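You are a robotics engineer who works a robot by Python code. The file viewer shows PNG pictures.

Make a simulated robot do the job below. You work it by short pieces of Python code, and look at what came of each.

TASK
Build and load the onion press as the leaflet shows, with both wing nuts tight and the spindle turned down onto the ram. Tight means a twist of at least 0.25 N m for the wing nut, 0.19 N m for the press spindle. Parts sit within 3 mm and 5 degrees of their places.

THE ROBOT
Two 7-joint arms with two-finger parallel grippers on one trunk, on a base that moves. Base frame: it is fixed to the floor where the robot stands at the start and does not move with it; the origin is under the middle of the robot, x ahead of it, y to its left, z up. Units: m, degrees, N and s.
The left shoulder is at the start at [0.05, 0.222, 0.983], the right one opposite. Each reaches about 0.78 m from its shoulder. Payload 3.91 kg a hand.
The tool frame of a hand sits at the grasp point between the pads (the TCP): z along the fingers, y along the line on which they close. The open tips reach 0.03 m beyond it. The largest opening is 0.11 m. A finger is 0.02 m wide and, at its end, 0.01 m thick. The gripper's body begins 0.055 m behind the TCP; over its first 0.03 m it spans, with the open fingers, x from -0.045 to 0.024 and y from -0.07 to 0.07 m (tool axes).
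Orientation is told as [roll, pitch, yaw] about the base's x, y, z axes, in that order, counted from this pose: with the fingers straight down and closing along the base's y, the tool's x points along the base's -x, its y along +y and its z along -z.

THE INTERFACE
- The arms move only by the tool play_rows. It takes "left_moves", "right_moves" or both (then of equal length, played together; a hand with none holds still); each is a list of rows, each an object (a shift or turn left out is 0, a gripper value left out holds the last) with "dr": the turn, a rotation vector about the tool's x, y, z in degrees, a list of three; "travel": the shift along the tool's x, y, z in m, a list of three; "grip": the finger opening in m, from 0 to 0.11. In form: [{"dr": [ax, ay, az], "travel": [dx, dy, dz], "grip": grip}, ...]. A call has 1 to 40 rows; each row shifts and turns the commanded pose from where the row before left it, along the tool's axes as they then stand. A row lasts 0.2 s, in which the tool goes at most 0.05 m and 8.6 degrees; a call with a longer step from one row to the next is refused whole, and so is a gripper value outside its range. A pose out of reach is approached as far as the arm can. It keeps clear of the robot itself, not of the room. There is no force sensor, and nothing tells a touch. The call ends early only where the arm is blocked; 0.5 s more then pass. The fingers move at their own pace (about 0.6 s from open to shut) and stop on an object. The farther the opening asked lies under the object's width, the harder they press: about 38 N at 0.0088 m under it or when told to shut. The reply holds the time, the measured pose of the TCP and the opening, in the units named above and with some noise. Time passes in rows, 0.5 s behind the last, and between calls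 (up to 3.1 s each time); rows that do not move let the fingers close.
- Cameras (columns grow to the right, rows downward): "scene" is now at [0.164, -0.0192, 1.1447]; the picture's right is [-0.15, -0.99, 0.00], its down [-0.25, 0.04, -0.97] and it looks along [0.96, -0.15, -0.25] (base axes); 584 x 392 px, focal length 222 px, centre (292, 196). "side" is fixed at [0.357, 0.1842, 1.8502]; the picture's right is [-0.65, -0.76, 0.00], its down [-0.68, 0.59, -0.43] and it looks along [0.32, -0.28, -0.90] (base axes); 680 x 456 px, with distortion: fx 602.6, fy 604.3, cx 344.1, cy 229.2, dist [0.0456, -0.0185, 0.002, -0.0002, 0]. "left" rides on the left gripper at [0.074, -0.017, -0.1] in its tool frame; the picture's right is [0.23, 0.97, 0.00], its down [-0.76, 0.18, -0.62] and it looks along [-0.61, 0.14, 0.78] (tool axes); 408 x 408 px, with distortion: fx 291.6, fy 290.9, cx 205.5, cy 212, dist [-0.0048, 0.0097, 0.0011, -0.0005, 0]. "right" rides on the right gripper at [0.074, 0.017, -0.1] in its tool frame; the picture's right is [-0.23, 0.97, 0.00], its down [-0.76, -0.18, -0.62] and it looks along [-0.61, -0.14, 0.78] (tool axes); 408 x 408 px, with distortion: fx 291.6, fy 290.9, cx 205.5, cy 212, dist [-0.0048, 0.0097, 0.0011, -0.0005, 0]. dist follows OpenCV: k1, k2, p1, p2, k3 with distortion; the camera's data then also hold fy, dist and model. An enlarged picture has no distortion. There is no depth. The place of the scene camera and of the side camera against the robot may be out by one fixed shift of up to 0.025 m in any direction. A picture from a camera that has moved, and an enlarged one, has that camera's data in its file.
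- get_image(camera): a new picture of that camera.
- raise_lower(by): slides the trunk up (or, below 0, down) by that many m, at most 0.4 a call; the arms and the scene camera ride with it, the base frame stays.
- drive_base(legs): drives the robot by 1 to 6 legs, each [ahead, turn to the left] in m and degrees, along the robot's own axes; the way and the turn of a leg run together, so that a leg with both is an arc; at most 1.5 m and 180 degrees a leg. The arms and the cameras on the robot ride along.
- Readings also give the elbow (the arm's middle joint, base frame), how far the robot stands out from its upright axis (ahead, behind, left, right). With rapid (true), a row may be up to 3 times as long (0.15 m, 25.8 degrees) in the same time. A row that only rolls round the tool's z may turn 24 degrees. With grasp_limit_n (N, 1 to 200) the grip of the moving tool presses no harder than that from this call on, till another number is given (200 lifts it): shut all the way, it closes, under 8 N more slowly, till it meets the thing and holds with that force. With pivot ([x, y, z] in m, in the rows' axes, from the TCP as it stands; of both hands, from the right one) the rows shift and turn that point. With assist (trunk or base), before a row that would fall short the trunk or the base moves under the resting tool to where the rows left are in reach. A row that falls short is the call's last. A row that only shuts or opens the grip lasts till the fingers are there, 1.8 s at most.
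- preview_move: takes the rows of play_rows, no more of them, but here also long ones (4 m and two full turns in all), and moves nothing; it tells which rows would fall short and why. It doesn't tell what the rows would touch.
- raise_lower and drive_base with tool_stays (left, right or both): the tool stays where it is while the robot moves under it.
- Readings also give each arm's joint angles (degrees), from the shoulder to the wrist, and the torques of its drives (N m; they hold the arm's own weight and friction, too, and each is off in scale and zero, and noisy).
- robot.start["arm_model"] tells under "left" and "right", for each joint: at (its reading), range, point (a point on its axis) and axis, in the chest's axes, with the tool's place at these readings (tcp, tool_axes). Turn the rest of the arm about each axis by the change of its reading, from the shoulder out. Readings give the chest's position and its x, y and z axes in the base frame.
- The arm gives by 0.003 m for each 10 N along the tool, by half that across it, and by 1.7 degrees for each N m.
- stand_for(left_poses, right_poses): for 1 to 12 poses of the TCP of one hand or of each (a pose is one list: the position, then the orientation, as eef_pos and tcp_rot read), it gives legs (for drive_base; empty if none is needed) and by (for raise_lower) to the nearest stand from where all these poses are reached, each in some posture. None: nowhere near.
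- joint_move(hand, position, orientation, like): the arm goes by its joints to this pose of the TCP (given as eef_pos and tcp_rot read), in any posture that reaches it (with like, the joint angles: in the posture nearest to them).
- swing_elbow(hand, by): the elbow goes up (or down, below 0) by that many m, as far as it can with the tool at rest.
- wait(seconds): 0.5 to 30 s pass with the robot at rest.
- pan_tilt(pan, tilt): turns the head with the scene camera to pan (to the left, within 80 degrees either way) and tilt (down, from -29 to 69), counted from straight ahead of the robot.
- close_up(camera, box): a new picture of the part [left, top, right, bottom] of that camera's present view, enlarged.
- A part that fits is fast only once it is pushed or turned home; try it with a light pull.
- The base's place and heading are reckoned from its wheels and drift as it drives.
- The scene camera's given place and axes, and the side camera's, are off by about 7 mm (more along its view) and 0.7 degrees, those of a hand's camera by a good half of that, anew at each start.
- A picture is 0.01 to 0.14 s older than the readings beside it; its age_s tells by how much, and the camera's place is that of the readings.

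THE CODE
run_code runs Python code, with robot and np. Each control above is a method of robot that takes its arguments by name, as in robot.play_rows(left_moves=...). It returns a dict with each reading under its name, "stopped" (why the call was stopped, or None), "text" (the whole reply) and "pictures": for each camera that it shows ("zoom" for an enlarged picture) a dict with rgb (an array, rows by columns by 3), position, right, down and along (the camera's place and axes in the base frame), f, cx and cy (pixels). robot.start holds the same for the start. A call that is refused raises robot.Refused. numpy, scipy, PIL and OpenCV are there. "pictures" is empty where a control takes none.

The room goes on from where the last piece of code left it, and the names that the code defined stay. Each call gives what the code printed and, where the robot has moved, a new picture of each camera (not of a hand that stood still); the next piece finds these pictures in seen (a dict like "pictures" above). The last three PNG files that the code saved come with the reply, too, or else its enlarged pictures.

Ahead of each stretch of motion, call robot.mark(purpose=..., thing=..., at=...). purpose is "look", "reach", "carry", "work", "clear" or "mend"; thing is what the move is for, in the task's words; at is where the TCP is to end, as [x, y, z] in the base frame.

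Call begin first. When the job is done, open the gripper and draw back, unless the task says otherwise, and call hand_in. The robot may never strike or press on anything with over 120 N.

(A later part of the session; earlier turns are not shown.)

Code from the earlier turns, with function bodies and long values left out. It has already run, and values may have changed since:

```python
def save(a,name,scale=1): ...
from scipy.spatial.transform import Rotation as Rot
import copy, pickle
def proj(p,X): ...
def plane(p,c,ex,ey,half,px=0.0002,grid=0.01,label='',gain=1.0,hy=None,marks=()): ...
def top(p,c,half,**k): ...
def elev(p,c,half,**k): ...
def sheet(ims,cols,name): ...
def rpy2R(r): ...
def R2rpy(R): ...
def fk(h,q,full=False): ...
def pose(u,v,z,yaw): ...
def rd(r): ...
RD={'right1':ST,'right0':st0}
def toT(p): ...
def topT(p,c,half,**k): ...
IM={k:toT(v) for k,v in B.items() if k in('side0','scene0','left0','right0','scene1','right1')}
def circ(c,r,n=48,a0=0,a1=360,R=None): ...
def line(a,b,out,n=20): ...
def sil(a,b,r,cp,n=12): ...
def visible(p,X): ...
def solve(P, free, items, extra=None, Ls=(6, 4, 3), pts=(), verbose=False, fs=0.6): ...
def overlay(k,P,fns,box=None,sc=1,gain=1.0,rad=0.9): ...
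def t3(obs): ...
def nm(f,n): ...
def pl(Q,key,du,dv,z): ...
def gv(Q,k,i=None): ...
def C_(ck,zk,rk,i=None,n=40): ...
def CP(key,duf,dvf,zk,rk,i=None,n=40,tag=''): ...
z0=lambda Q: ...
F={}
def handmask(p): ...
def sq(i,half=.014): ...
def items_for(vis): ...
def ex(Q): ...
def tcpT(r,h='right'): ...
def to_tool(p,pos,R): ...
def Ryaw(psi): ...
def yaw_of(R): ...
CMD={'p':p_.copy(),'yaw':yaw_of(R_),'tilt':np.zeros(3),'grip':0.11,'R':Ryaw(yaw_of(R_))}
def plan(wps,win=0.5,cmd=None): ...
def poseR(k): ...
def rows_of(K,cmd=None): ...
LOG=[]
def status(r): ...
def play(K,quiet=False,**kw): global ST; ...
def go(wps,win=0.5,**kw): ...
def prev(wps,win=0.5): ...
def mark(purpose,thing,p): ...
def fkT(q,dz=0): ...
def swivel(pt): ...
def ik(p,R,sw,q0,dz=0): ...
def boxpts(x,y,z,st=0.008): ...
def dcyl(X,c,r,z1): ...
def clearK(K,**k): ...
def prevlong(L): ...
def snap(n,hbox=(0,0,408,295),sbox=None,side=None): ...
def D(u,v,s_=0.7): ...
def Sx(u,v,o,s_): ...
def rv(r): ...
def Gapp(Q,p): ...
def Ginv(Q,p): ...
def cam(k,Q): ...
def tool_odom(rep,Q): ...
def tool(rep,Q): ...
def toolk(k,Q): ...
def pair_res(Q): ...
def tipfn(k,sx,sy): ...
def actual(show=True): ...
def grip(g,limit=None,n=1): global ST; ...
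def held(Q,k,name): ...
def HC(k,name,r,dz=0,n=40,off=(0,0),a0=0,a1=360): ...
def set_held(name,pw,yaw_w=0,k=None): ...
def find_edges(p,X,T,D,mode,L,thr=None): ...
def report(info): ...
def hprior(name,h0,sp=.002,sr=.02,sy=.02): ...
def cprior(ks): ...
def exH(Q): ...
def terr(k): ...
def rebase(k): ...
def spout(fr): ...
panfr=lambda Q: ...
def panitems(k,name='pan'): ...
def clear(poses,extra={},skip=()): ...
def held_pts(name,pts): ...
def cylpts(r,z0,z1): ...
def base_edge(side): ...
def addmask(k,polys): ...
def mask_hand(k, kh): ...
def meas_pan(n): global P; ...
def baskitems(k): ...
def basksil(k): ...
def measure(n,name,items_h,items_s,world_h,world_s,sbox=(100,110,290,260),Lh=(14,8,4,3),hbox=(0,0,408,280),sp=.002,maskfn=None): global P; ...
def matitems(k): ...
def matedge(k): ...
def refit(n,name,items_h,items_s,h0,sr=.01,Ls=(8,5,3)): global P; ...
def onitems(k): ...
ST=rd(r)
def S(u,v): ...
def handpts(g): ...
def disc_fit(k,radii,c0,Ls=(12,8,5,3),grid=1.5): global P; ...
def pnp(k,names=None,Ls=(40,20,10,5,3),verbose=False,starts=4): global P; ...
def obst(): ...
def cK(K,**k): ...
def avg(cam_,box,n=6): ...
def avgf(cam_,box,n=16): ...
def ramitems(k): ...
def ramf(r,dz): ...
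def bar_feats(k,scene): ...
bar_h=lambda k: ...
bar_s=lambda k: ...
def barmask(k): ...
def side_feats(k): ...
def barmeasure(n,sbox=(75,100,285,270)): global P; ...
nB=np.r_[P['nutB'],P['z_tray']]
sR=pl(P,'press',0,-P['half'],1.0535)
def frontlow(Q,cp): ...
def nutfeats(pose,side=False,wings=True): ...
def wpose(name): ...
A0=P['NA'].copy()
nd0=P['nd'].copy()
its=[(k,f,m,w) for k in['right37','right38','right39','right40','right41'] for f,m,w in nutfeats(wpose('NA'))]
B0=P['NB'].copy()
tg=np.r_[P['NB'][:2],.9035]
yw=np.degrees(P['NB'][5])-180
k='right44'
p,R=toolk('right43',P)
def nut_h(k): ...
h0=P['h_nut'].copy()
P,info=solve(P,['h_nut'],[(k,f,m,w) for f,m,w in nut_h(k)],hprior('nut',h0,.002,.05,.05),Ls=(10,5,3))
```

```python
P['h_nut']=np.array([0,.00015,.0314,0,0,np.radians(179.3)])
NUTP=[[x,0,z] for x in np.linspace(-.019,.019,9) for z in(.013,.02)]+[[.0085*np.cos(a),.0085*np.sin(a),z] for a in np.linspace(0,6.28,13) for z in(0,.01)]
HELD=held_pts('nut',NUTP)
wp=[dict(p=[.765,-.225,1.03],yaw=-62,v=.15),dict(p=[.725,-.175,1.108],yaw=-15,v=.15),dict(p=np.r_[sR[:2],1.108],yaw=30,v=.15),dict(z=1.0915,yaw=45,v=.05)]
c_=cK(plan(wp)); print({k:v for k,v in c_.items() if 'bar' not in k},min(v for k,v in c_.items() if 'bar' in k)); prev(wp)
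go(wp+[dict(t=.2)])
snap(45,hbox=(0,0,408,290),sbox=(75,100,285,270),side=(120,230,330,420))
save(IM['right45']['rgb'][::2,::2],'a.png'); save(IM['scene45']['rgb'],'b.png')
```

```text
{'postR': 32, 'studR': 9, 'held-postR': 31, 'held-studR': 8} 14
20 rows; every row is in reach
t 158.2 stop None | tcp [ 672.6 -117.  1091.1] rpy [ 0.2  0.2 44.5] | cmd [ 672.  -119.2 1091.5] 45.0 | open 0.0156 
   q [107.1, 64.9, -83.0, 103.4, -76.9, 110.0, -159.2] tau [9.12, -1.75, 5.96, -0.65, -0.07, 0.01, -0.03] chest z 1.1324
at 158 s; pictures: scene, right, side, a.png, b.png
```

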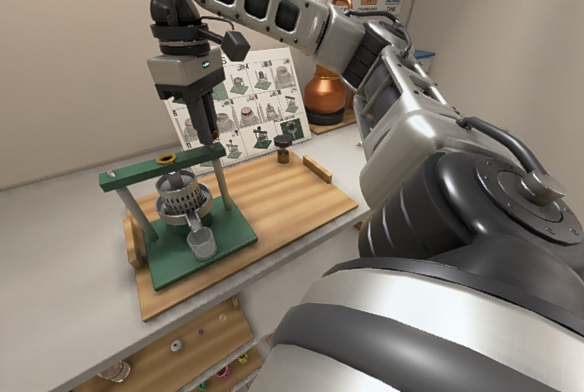

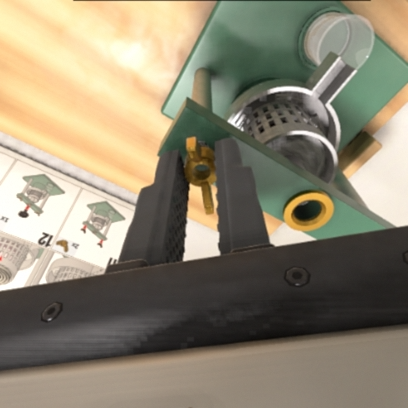

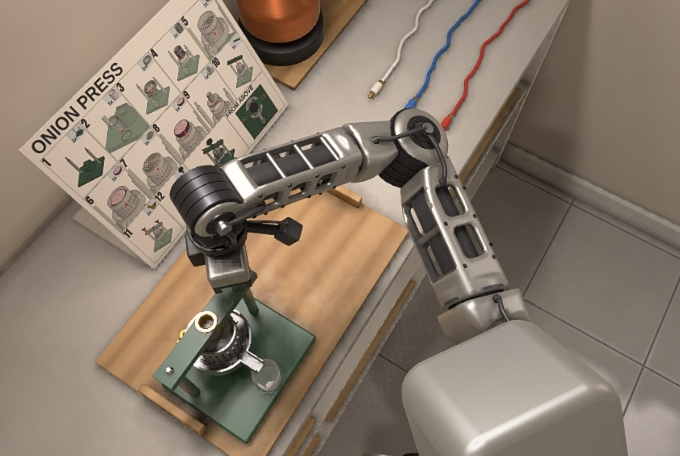

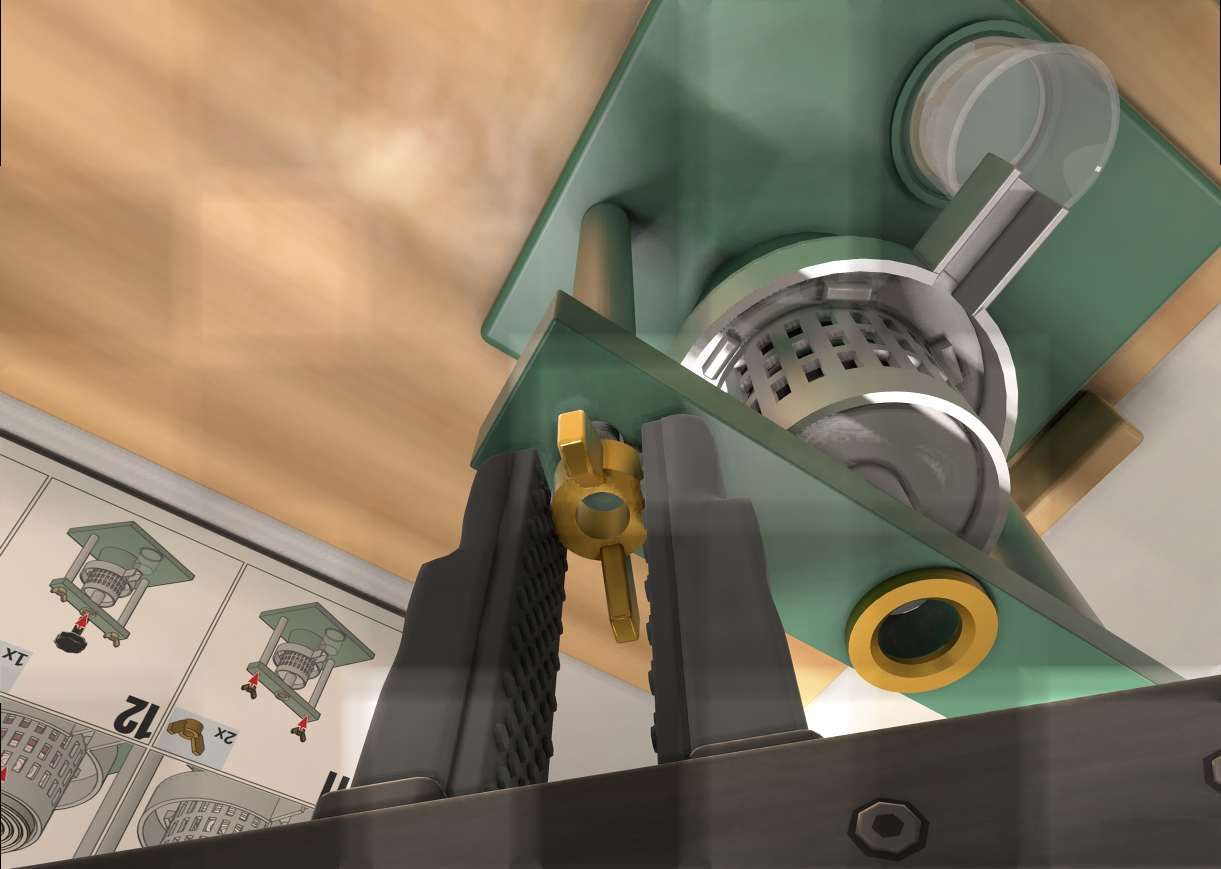

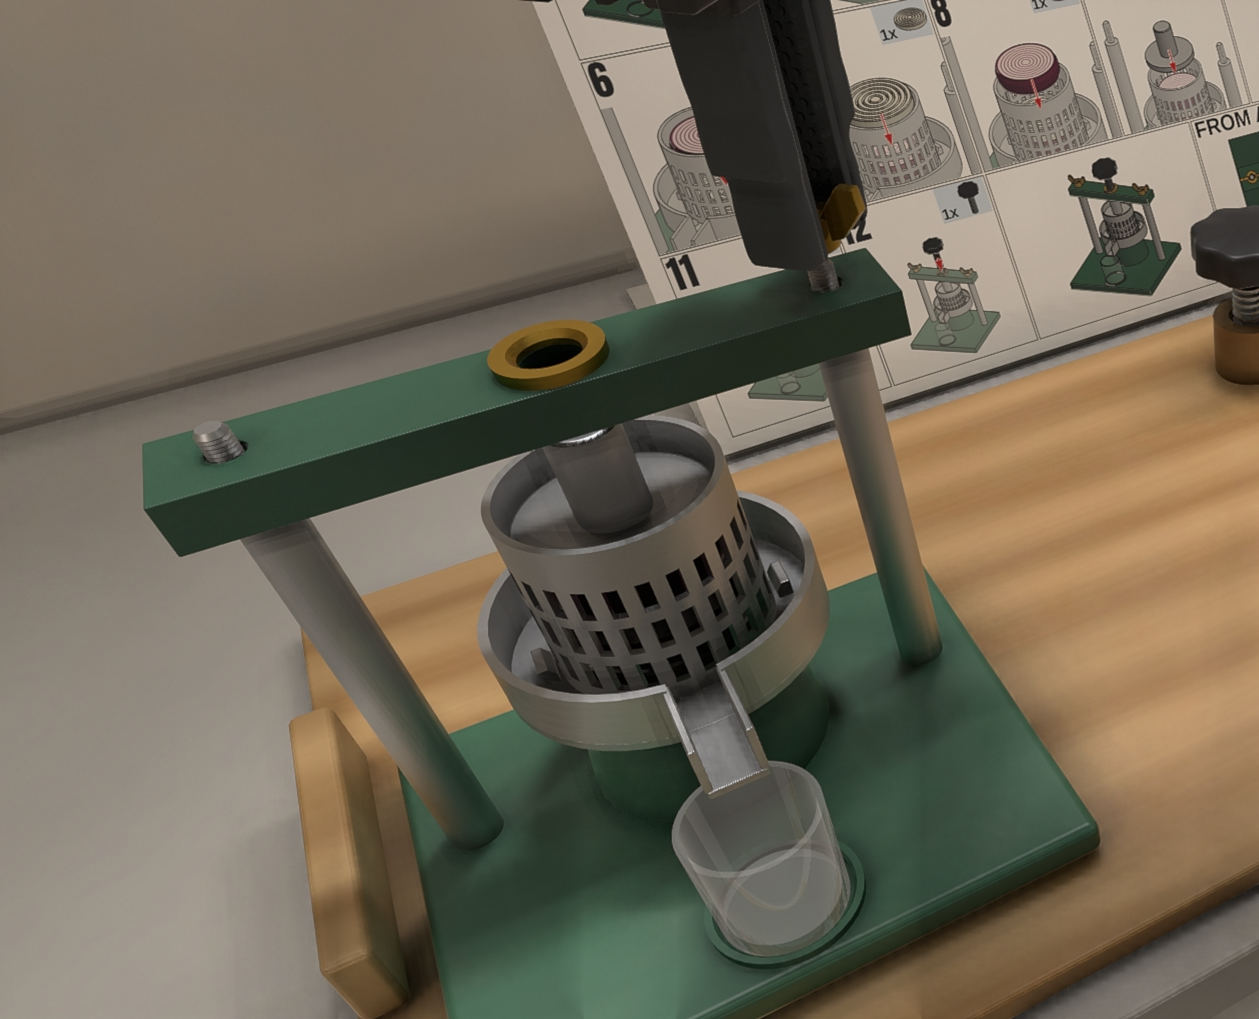

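```python
def hitbox(X_,cp,c,R,h):
    a=(X_-c)@R; b=(cp-c)@R; d=b-a; d[abs(d)<1e-12]=1e-12
    t1=(-h-a)/d; t2=(h-a)/d; lo=np.minimum(t1,t2).max(1); hi=np.maximum(t1,t2).min(1); return (hi>np.maximum(lo,.004))&(lo<1)
def barbox(m=.0015): return pl(P,'bar',0,0,P['z_bar']-.008),rv([0,0,P['bar'][2]]),np.array([P['w_bar']+m,P['l_bar']+m,.008+m])
def under(fn,cp):
    keep=~hitbox(fn(P,cp)[0],cp,*barbox())
    return nm(lambda Q,c_:tuple(a[keep] for a in fn(Q,c_)),fn.nm) if keep.sum()>=3 else None
def baredges(cp):
    w,l,z=P['w_bar'],P['l_bar'],P['z_bar']; c,R,_=barbox(); b=(cp-c)@R; its=[]
    def E(a,b_,o,n,name): return (nm(lambda Q,c_:line(pl(Q,'bar',a[0],a[1],Q['z_bar']+a[2]),pl(Q,'bar',b_[0],b_[1],Q['z_bar']+b_[2]),o,n),name),'e',.7)
    for s_ in(1,-1):
        its.append(E([s_*w,-l,0],[s_*w,l,0],[s_,0,0],40,'bar top side') if s_*b[0]<w else E([s_*w,-l,-.0158],[s_*w,l,-.0158],[0,0,-1],40,'bar low side'))
        its.append(E([-w,s_*l,0],[w,s_*l,0],[0,s_,0],10,'bar top end') if s_*b[1]<l else E([-w,s_*l,-.0158],[w,s_*l,-.0158],[0,0,-1],10,'bar low end'))
    return its
def world_feats(k,low=('base','pan','basket','postL','postR'),top=()):
    cp=cam(k,P)['position']; its=[]
    for n_ in low:
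        for f,m,w in F[n_]:
            g=under(f,cp)
            if g: its.append((g,m,w))
    its+=baredges(cp)+F['bar'][:2]
    for n_ in top: its+=F[n_]
    return its
def wpnp(k,kh=None,low=('base','pan','basket','postL','postR'),top=(),verbose=False):
    kh=kh or 'right'+''.join(ch for ch in k if ch.isdigit()); mask_hand(k,kh); m0=IM[k]['mask'].copy()
    if HELD is not None: addmask(k,[proj(cam(k,P),toolk(kh,P)[0]+HELD@toolk(kh,P)[1].T)])
    F['_w']=world_feats(k,low,top); pnp(k,['_w'],verbose=verbose); IM[k]['mask']=m0; return list(F['_w'])
wh=wpnp('right45',verbose=True); ws=wpnp('scene45',top=['postLtop'])
# wing outline on the tray picture
P['wp']=np.array([.0085,.003,.0195,.013,.0183,.0200,.0131,.0055])
def wingpoly(pose,cp0,which=(1,-1),edges=(0,1,2,3)):
    its=[]
    for sx in which:
        for e in edges:
            def f(Q,cp,sx=sx,e=e):
                c,R=pose(Q); w=Q['wp']; V_=[(w[0],w[1]),(w[2],w[3]),(w[4],w[5]),(w[6],w[5]),(w[7],Q['nd'][2])]
                a,b=np.array(V_[e]),np.array(V_[e+1]); t=b-a; o=np.array([t[1],-t[0]]); o/=np.linalg.norm(o); O=R@[sx*o[0],0,o[1]]
                c0,R0_=pose(P); view=(cp0-c0); sy=np.sign(view@R0_[:,1]); front=(view@(R0_@[sx*o[0],0,o[1]]))>0; y=(-sy if front else sy)*.0018
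                s0,s1=(.45,.92) if e==0 else ((.08,.6) if e==3 else (.15,.85)); a,b=a+s0*t,a+s1*t
                return line(c+R@[sx*a[0],y,a[1]],c+R@[sx*b[0],y,b[1]],O,8)
            its.append((nm(f,'wingedge %d %d'%(sx,e)),'e',.7))
    return its
k='sceneNB'; IM[k]['mask']=np.zeros(IM[k]['rgb'].shape[:2],np.uint8); B0=P['c_sceneNB'].copy(); w0=P['wp'].copy()
its=wingpoly(wpose('NB'),cam(k,P)['position'])
P,info=solve(P,['c_sceneNB'],[(k,f,m,w) for f,m,w in its+F['NB'][:3]],lambda Q:[(Q['c_sceneNB']-B0)[:3]/.0007,(Q['c_sceneNB']-B0)[3:]/.0005],Ls=(5,3))
P,info=solve(P,['c_sceneNB','wp'],[(k,f,m,w) for f,m,w in its+F['NB'][:3]],lambda Q:[(Q['c_sceneNB']-B0)[:3]/.0007,(Q['c_sceneNB']-B0)[3:]/.0005,(Q['wp']-w0)/[1e-5,.001,.001,.001,.0005,.0005,.001,.001]],Ls=(4,3)); report(info); print(P['wp']*1000)
u_=proj(cam(k,P),nB+[0,0,.01])[0]
a=overlay(k,P,[f[0] for f in its+F['NB'][:3]],box=(u_[0]-60,u_[1]-45,u_[0]+60,u_[1]+45),sc=6,gain=1.3)
k='scene45'; c,R=held(P,'right45','nut'); u_=proj(cam(k,P),c)[0]; its=wingpoly(lambda Q:held(Q,'right45','nut'),cam(k,P)['position'])
b=overlay(k,P,[f[0] for f in its+ws+F['postRtop']],box=(u_[0]-80,u_[1]-75,u_[0]+80,u_[1]+65),sc=5,gain=1.6)
sheet([a,b],2,'a.png'); save(overlay('right45',P,[f[0] for f in wh+nut_h('right45')+F['postRtop']],sc=.55),'b.png')
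print('nut - stud',(c-sR)*1000)
```

```text
right45 272 med|r| 0.35 inl 0.94
    baseF 17 inl 0.94 med -0.24
    baseL 23 inl 0.91 med 0.95
    pan:r_pan0 26 inl 0.92 med 0.23
    pan:r_pan1 26 inl 0.85 med 0.81
    basket:r_bask0 14 inl 1.00 med -0.32
    basket:r_bask1 16 inl 1.00 med 0.05
    postLsil 21 inl 0.90 med 0.17
    postRsil 34 inl 1.00 med -0.06
    bar low side 33 inl 0.85 med 0.13
    bar low end 10 inl 1.00 med -0.46
    bar:r_bush0 30 inl 1.00 med -0.42
    bar:r_bush1 22 inl 1.00 med 0.13
right45 tool [ 671.42 -118.46 1090.74] minus cmd [-0.53  0.77 -0.76] rot [ 0.14  0.05 -0.28]
  scene45 520 med|r| 0.16 inl 0.96
  sceneNB 126 med|r| 0.15 inl 0.99
[ 8.5001  2.4325 19.4468 12.6875 18.3493 20.071  13.1005  5.7068]
nut - stud [-0.713   0.9134  5.842 ]
at 158 s; pictures: a.png, b.png
```

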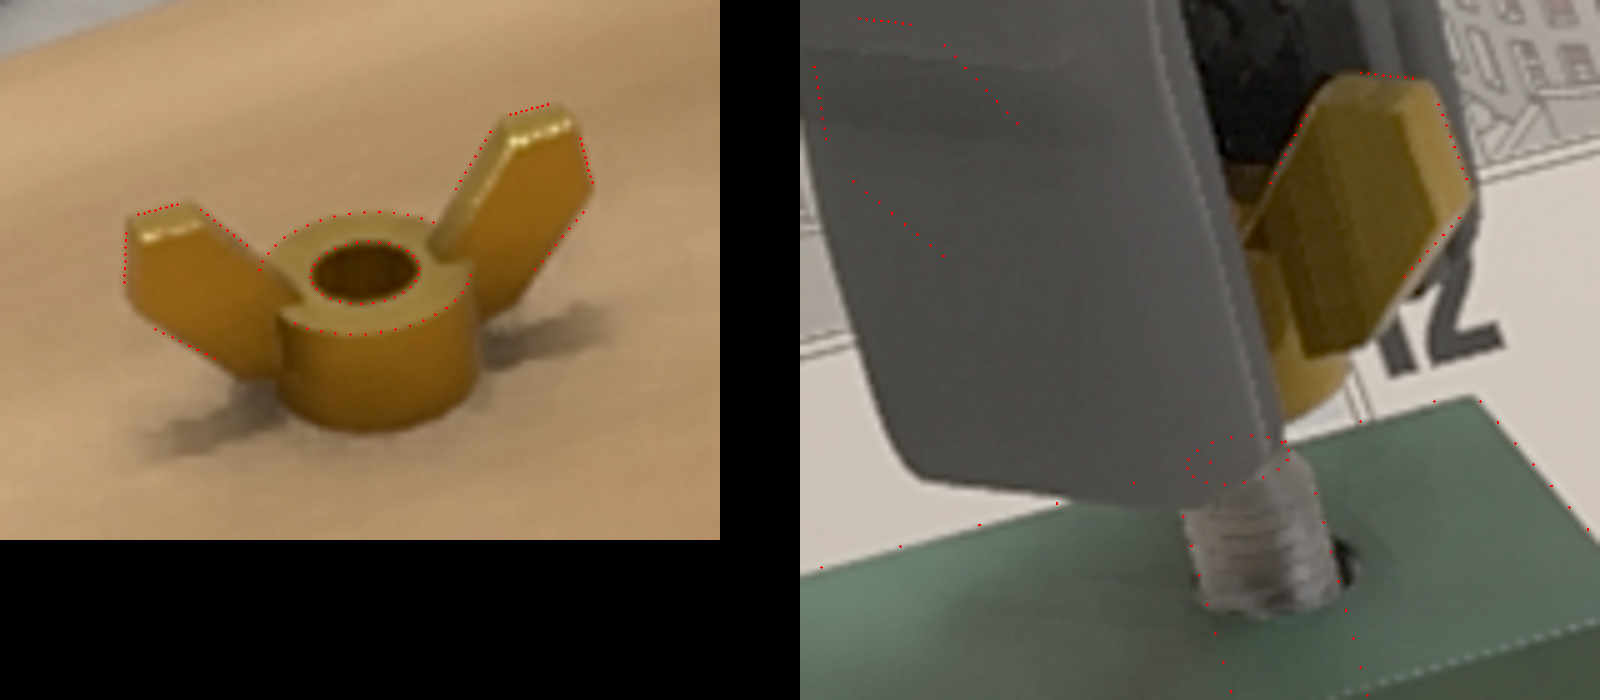

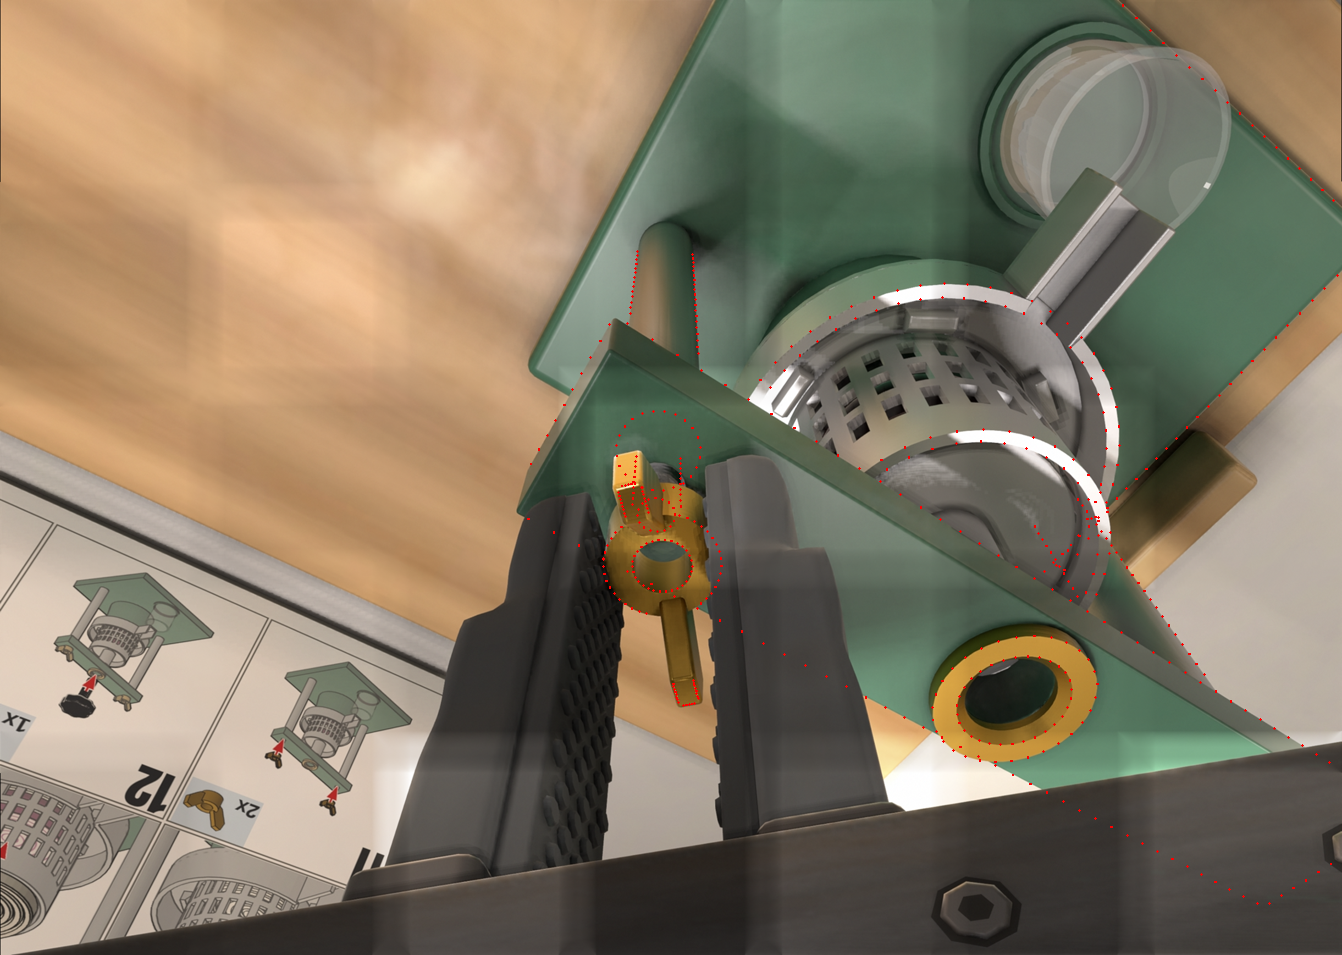

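```python
def nutmeasure(n,stud,sbox=(75,100,285,270),which=None,top=(),show=True,sp=.001,hbox=(0,0,408,290),sr=.02):
    global P
    k='right%d'%n; ks='scene%d'%n
    if k not in IM: snap(n,hbox=hbox,sbox=sbox)
    wh=wpnp(k); ws=wpnp(ks,top=top); h0=P['h_nut'].copy()
    pose=lambda Q:held(Q,k,'nut'); cp=cam(ks,P)['position']
    # wing edges that the fingers do not hide
    p,R=toolk(k,P); g=max(RD[k]['right_opening'],.017); its=[]
    for f,m,w in wingpoly(pose,cp):
        X_=f(P,cp)[0]; hid=np.zeros(len(X_),bool)
        for s_ in(1,-1): hid|=hitbox(X_,cp,p+R@[0,s_*(g/2+.0075),-.012],R,np.array([.0112,.008,.043]))
        if not hid.any(): its.append((f,m,w))
    m0=IM[ks]['mask'].copy(); IM[ks]['mask']=np.zeros_like(m0)
    P,info=solve(P,['h_nut'],[(k,f,m,w) for f,m,w in nut_h(k)]+[(ks,f,m,w*2) for f,m,w in its],hprior('nut',h0,sp,sr,.1),Ls=(8,5,3)); report(info); IM[ks]['mask']=m0
    c,R=held(P,k,'nut'); print('in hand',np.round(P['h_nut'][:3]*1000,2),np.degrees(P['h_nut'][3:]).round(1),'| nut - stud top',np.round((c-stud)*1000,2),'gap to bar %.2f'%((c[2]-P['z_bar'])*1000),'rot',Rot.from_matrix(R).as_euler('xyz',degrees=True).round(1))
    if show:
        u_=proj(cam(ks,P),c)[0]; b=overlay(ks,P,[f[0] for f in its+ws],box=(u_[0]-80,u_[1]-75,u_[0]+80,u_[1]+65),sc=4.5,gain=1.6)
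        a=overlay(k,P,[f[0] for f in wh+nut_h(k)],box=(850,700,1600,1400),sc=.9); sheet([a,b],2,'a.png')
    return c,R
c,R=nutmeasure(45,sR,top=['postLtop'],show=False)
rebase('right45'); d=sR-c
go([dict(d=[d[0],d[1],d[2]+.002],v=.02),dict(d=[0,0,-.0045],v=.012),dict(t=.2)],win=.2)
c,R=nutmeasure(46,sR,top=['postLtop'])
```

```text
right45 270 med|r| 0.34 inl 0.94
right45 tool [ 671.42 -118.46 1090.74] minus cmd [-0.54  0.77 -0.76] rot [ 0.14  0.05 -0.29]
  scene45 521 med|r| 0.16 inl 0.95
  right45 75 med|r| 0.45 inl 0.88
  scene45 32 med|r| 0.49 inl 0.91
in hand [-0.15  0.   31.4 ] [ -0.5  -0.1 179.4] | nut - stud top [-0.5   0.92  5.84] gap to bar 13.58 rot [   0.4    0.1 -135.9]
t 159.3 stop None | tcp [ 672.7 -117.1 1084. ] rpy [ 0.1  0.1 44.3] | cmd [ 671.9 -119.4 1082.4] 44.7 | open 0.0156 
   q [106.4, 65.5, -83.3, 104.0, -77.5, 109.2, -159.2] tau [8.78, -1.92, 5.89, -0.77, 0.1, 0.31, -0.03] chest z 1.1324
  right46 258 med|r| 0.37 inl 0.96
right46 tool [ 672.15 -119.31 1083.76] minus cmd [0.22 0.07 1.36] rot [0.08 0.04 0.  ]
  scene46 516 med|r| 0.16 inl 0.96
  right46 72 med|r| 0.65 inl 0.88
  scene46 32 med|r| 0.37 inl 0.88
in hand [-0.04  0.1  31.49] [ -0.1  -0.3 179.3] | nut - stud top [ 0.11  0.05 -1.23] gap to bar 6.51 rot [  -0.     0.3 -136. ]
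at 159 s; pictures: scene, right, side, a.png
```

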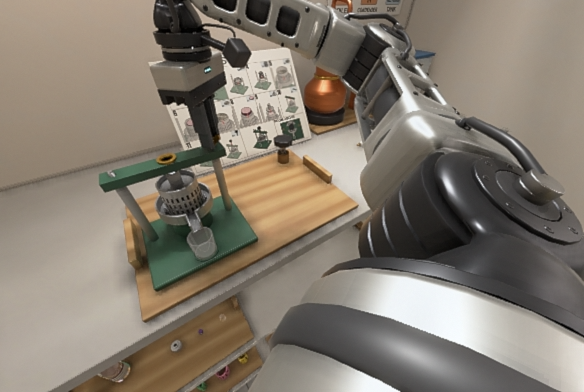

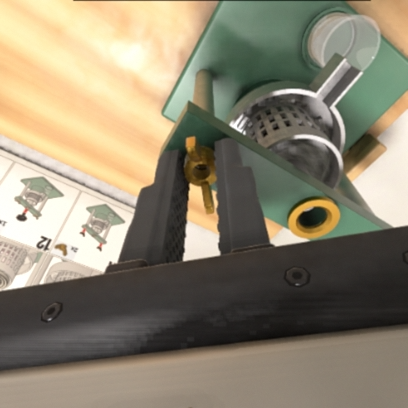

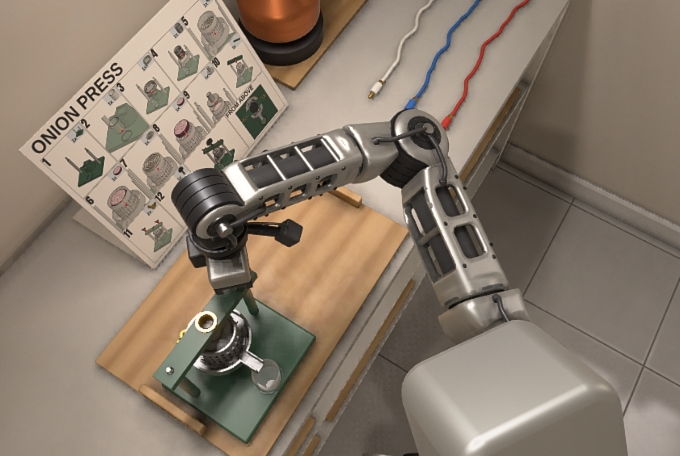

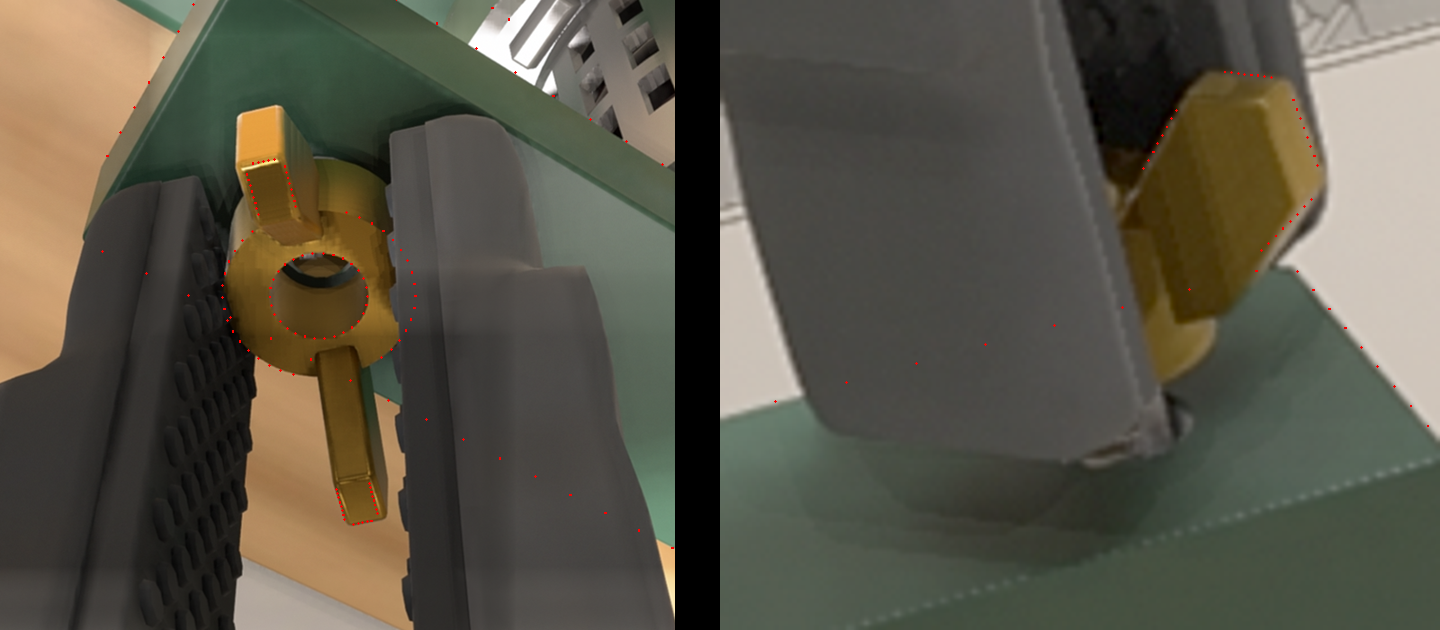

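```python
mark('work','wing nut',np.r_[sR[:2],1.078])
go([dict(d=[0,0,-.002],v=.01),dict(t=.2)],win=.2)
c,R=nutmeasure(47,sR,top=['postLtop'])
```

```text
t 160.0 stop None | tcp [ 672.7 -117.1 1084. ] rpy [ 0.1  0.1 44.3] | cmd [ 671.9 -119.4 1080.4] 44.7 | open 0.0156 
   q [106.3, 65.4, -83.2, 103.9, -77.6, 109.1, -159.3] tau [7.28, -2.12, 4.72, -0.46, 0.13, 0.1, -0.08] chest z 1.1325
  right47 263 med|r| 0.37 inl 0.95
right47 tool [ 672.11 -119.32 1083.76] minus cmd [0.19 0.05 3.36] rot [ 0.05 -0.01 -0.  ]
  scene47 514 med|r| 0.15 inl 0.95
  right47 72 med|r| 0.74 inl 0.83
  scene47 32 med|r| 0.36 inl 0.88
in hand [-0.09  0.15 31.59] [  0.3  -0.3 179.4] | nut - stud top [ 0.1   0.1  -1.33] gap to bar 6.41 rot [  -0.3    0.3 -135.9]
at 160 s; pictures: scene, side, a.png
```

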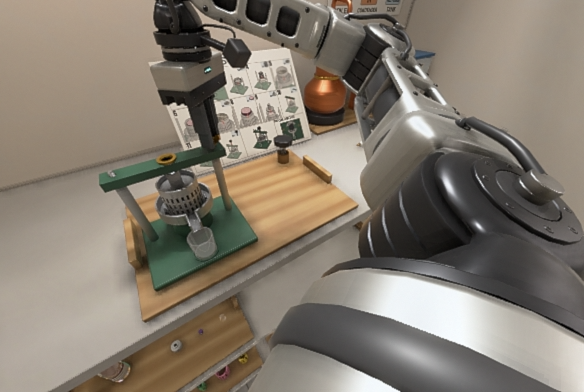

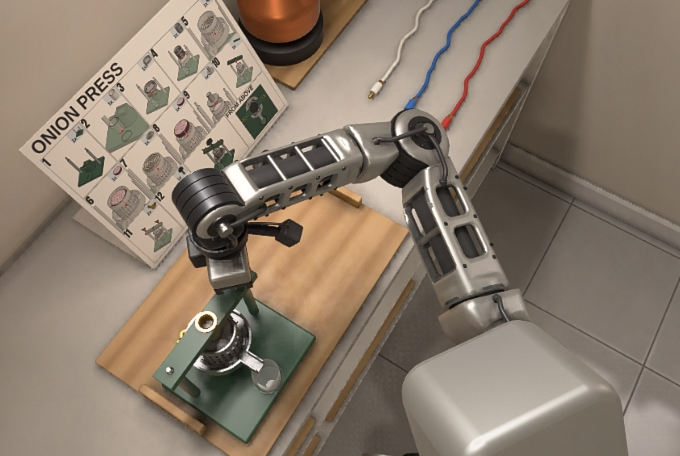

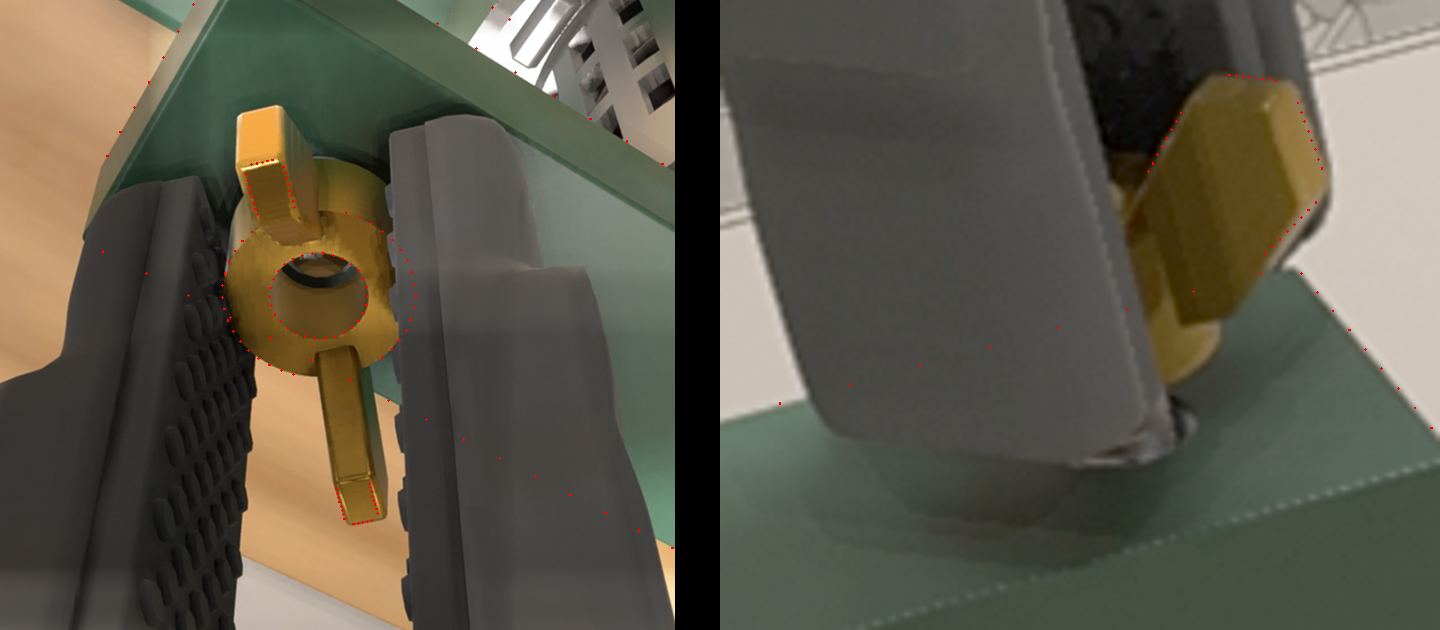

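```python
def rollrows(a,mx=23.9,ramp=(.4,.75)):
    n=1
    while True:
        w=np.ones(n)
        for i,r_ in enumerate(ramp):
            if i<n: w[i]=min(w[i],r_); w[-1-i]=min(w[-1-i],r_)
        if w.sum()*mx>=abs(a): break
        n+=1
    return [{'dr':[0,0,round(float(x),4)]} for x in w/w.sum()*a]
def rowsplay(rows,**kw):
    global ST
    r=robot.play_rows(right_moves=rows,**kw); p,R=CMD['p'].copy(),CMD['R'].copy(); y=CMD['yaw']
    for w in rows:
        p=p+R@np.array(w.get('travel',[0,0,0])); dr=np.array(w.get('dr',[0,0,0]),float); R=R@Rot.from_rotvec(np.radians(dr)).as_matrix(); y-=dr[2]
        if 'grip' in w: CMD['grip']=w['grip']
    CMD.update(p=p,yaw=float(y)); CMD['R']=poseR(np.r_[p,y,0,CMD['tilt']]); ST=rd(r); LOG.append((copy.deepcopy(CMD),ST)); status(r)
    if r['stopped']: print(r['text']); raise RuntimeError('stopped')
    return r
rowsplay(rollrows(150,mx=18))
c,R=nutmeasure(48,sR,top=['postLtop'])
```

```text
t 162.6 stop None | tcp [ 672.3 -117.2 1083.6] rpy [   0.2    0.2 -105.3] | cmd [ 671.9 -119.4 1080.4] -105.3 | open 0.0156 
   q [112.2, 65.7, -90.7, 104.3, -76.1, 106.4, -10.2] tau [7.05, -1.68, 4.41, -0.01, 0.16, 0.37, 0.05] chest z 1.1325
  right48 129 med|r| 0.76 inl 0.82
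right48 tool [ 671.79 -119.   1083.8 ] minus cmd [-0.14  0.38  3.4 ] rot [0.14 0.13 0.63]
  scene48 517 med|r| 0.15 inl 0.96
  right48 67 med|r| 0.41 inl 0.81
  scene48 48 med|r| 0.45 inl 0.94
in hand [-0.51  0.1  32.18] [  0.7  -0.7 179.7] | nut - stud top [-0.11 -0.24 -1.88] gap to bar 5.86 rot [-0.8  0.6 75.1]
at 163 s; pictures: scene, right, side, a.png
```

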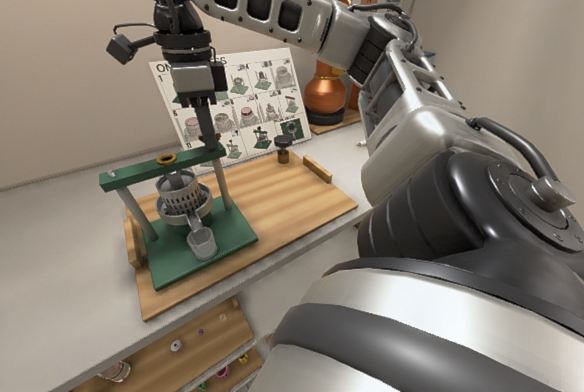

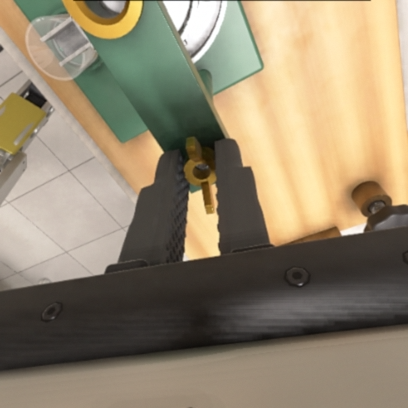

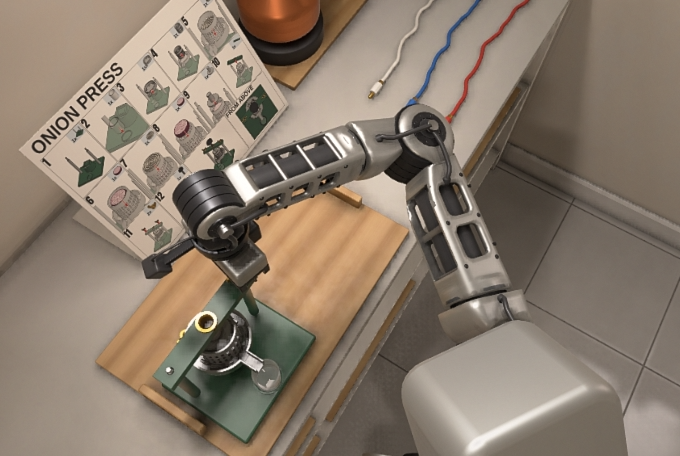

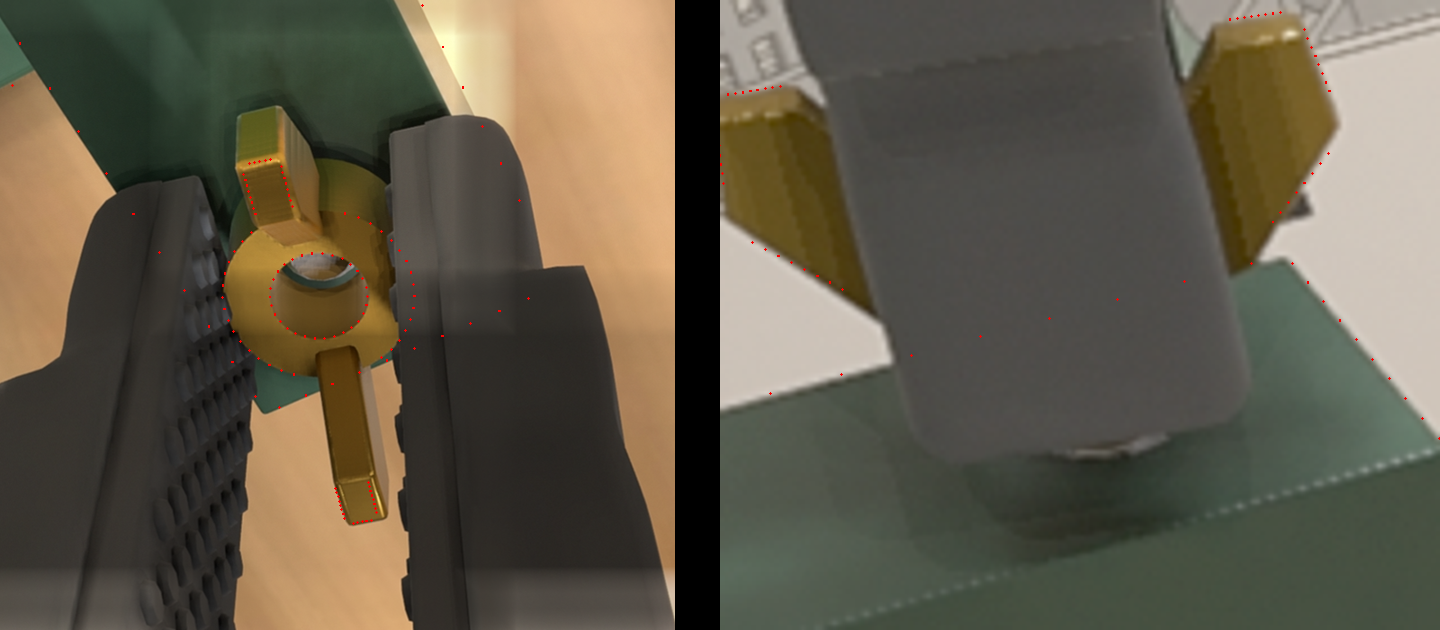

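```python
rowsplay(rollrows(175))
c,R=nutmeasure(49,sR,top=['postLtop'])
```

```text
t 164.9 stop None | tcp [ 672.2 -117.3 1081.6] rpy [-0.2  0.1 79.6] | cmd [ 671.9 -119.4 1080.4] -280.3 | open 0.0156 
   q [119.5, 65.4, -99.9, 104.2, -74.0, 103.5, 164.0] tau [8.09, -3.18, 4.86, -0.6, 0.0, 0.08, 0.02] chest z 1.1327
  right49 159 med|r| 0.95 inl 0.70
right49 tool [ 670.91 -119.69 1083.89] minus cmd [-1.01 -0.31  3.49] rot [-0.4   0.16  0.76]
  scene49 516 med|r| 0.15 inl 0.96
  right49 72 med|r| 0.49 inl 0.82
  scene49 47 med|r| 0.34 inl 0.98
in hand [-0.7  -0.04 32.66] [  0.2   0.  181.5] | nut - stud top [-0.68  0.1  -2.27] gap to bar 5.47 rot [  0.2  -0.2 -98. ]
at 165 s; pictures: scene, right, side, a.png
```

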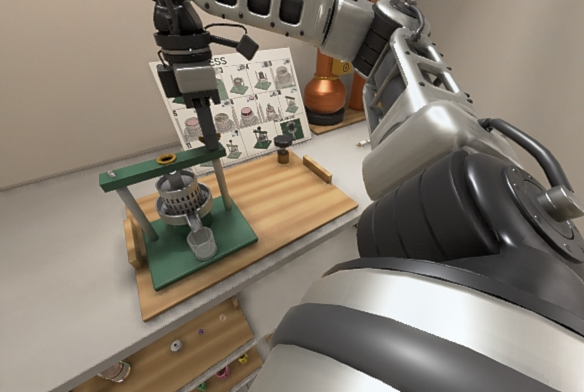

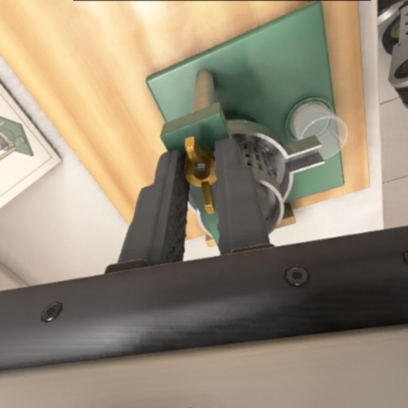

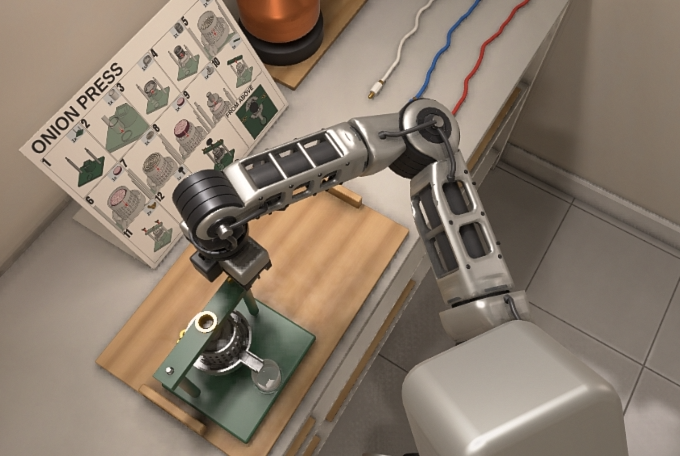

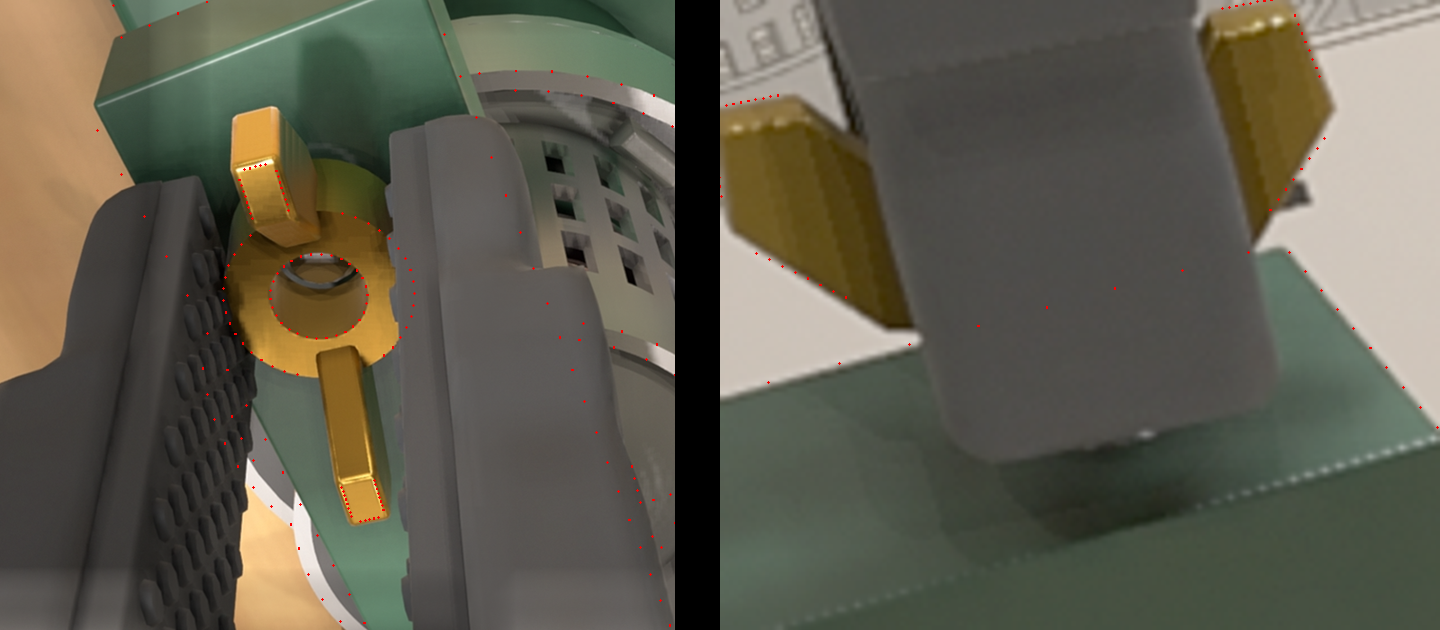

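```python
def stroke(a,dz=0.,mx=23.9):
    s_=np.sign(a); rest=abs(a)-17.; rows=[{'dr':[0,0,8.5*s_],'travel':[0,0,dz/2]}]+rollrows(rest*s_,mx,ramp=(.72,))+[{'dr':[0,0,8.5*s_],'travel':[0,0,dz/2]}]
    return rows
def nutworld(n,name,stud,yaw0,z0,hand=True,top=(),sbox=(75,100,285,270),show=True,low=('base','pan','basket','postL','postR')):
    """nut on its stud: height and heading from the scene (and hand) picture"""
    global P
    k='right%d'%n; ks='scene%d'%n
    if k not in IM: snap(n,hbox=(0,0,408,290),sbox=sbox)
    P[name]=np.r_[stud[:2],z0,0,0,np.radians(yaw0)]; pose=wpose(name)
    wh=wpnp(k,low=low) if hand else []; ws=wpnp(ks,top=top,low=low); cp=cam(ks,P)['position']
    p,R=toolk(k,P); g=max(RD[k]['right_opening'],.017); its=[]
    for f,m,w in wingpoly(pose,cp)+nutfeats(pose,wings=False):
        X_=f(P,cp)[0]; hid=np.zeros(len(X_),bool)
        for s_ in(1,-1): hid|=hitbox(X_,cp,p+R@[0,s_*(g/2+.0075),-.012],R,np.array([.0117,.0085,.043]))
        if not hid.any(): its.append((f,m,w))
    m0=IM[ks]['mask'].copy(); IM[ks]['mask']=np.zeros_like(m0); N0=P[name].copy()
    hi=[(k,f,m,w*.5) for f,m,w in nutfeats(pose)] if hand else []
    P,info=solve(P,[name],hi+[(ks,f,m,w) for f,m,w in its],lambda Q:[(Q[name]-N0)/[.0002,.0002,.003,.002,.002,.2]],Ls=(8,5,3)); report(info); IM[ks]['mask']=m0
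    c=P[name][:3]; yw=np.degrees(P[name][5]); print('nut - stud',np.round((c-stud)[:2]*1000,2),'gap %.2f heading %.1f'%((c[2]-P['z_bar'])*1000,yw),'| o %.1f'%((yw-yaw_of(R)+90)%180-90),'tool-stud',np.round((p-stud)[:2]*1000,2),'tips over bar %.1f'%((p[2]-.03-P['z_bar'])*1000))
    if show:
        u_=proj(cam(ks,P),c+[0,0,.008])[0]; b=overlay(ks,P,[f[0] for f in its+ws],box=(u_[0]-90,u_[1]-70,u_[0]+90,u_[1]+70),sc=4.2,gain=1.6)
        a=overlay(k,P,[f[0] for f in wh+nutfeats(pose)],box=(500,300,1900,1500),sc=.55); sheet([a,b],2,'a.png')
    return c,yw
HELD=None
rowsplay([{'grip':.047}]+stroke(-330),grasp_limit_n=200)
c,yw=nutworld(50,'NR',sR,-98,1.0511,top=['postLtop'])
```

```text
t 168.9 stop None | tcp [ 673.3 -118.  1080.9] rpy [ 0.2  0.  49.6] | cmd [ 671.9 -119.4 1080.4] 49.7 | open 0.047 
   q [105.0, 65.7, -82.4, 104.4, -78.0, 108.8, -164.5] tau [8.61, -1.41, 6.18, -0.28, -0.09, -0.02, -0.06] chest z 1.1353
  right50 196 med|r| 0.88 inl 0.65
right50 tool [ 672.69 -119.37 1080.57] minus cmd [0.76 0.01 0.17] rot [ 0.23 -0.16 -0.3 ]
  scene50 515 med|r| 0.16 inl 0.96
  right50 94 med|r| 1.04 inl 0.69
  scene50 30 med|r| 0.70 inl 0.90
nut - stud [ 0.34 -0.1 ] gap 5.35 heading -99.6 | o 31.0 tool-stud [ 0.73 -0.14] tips over bar 4.8
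at 169 s; pictures: scene, right, side, a.png
```

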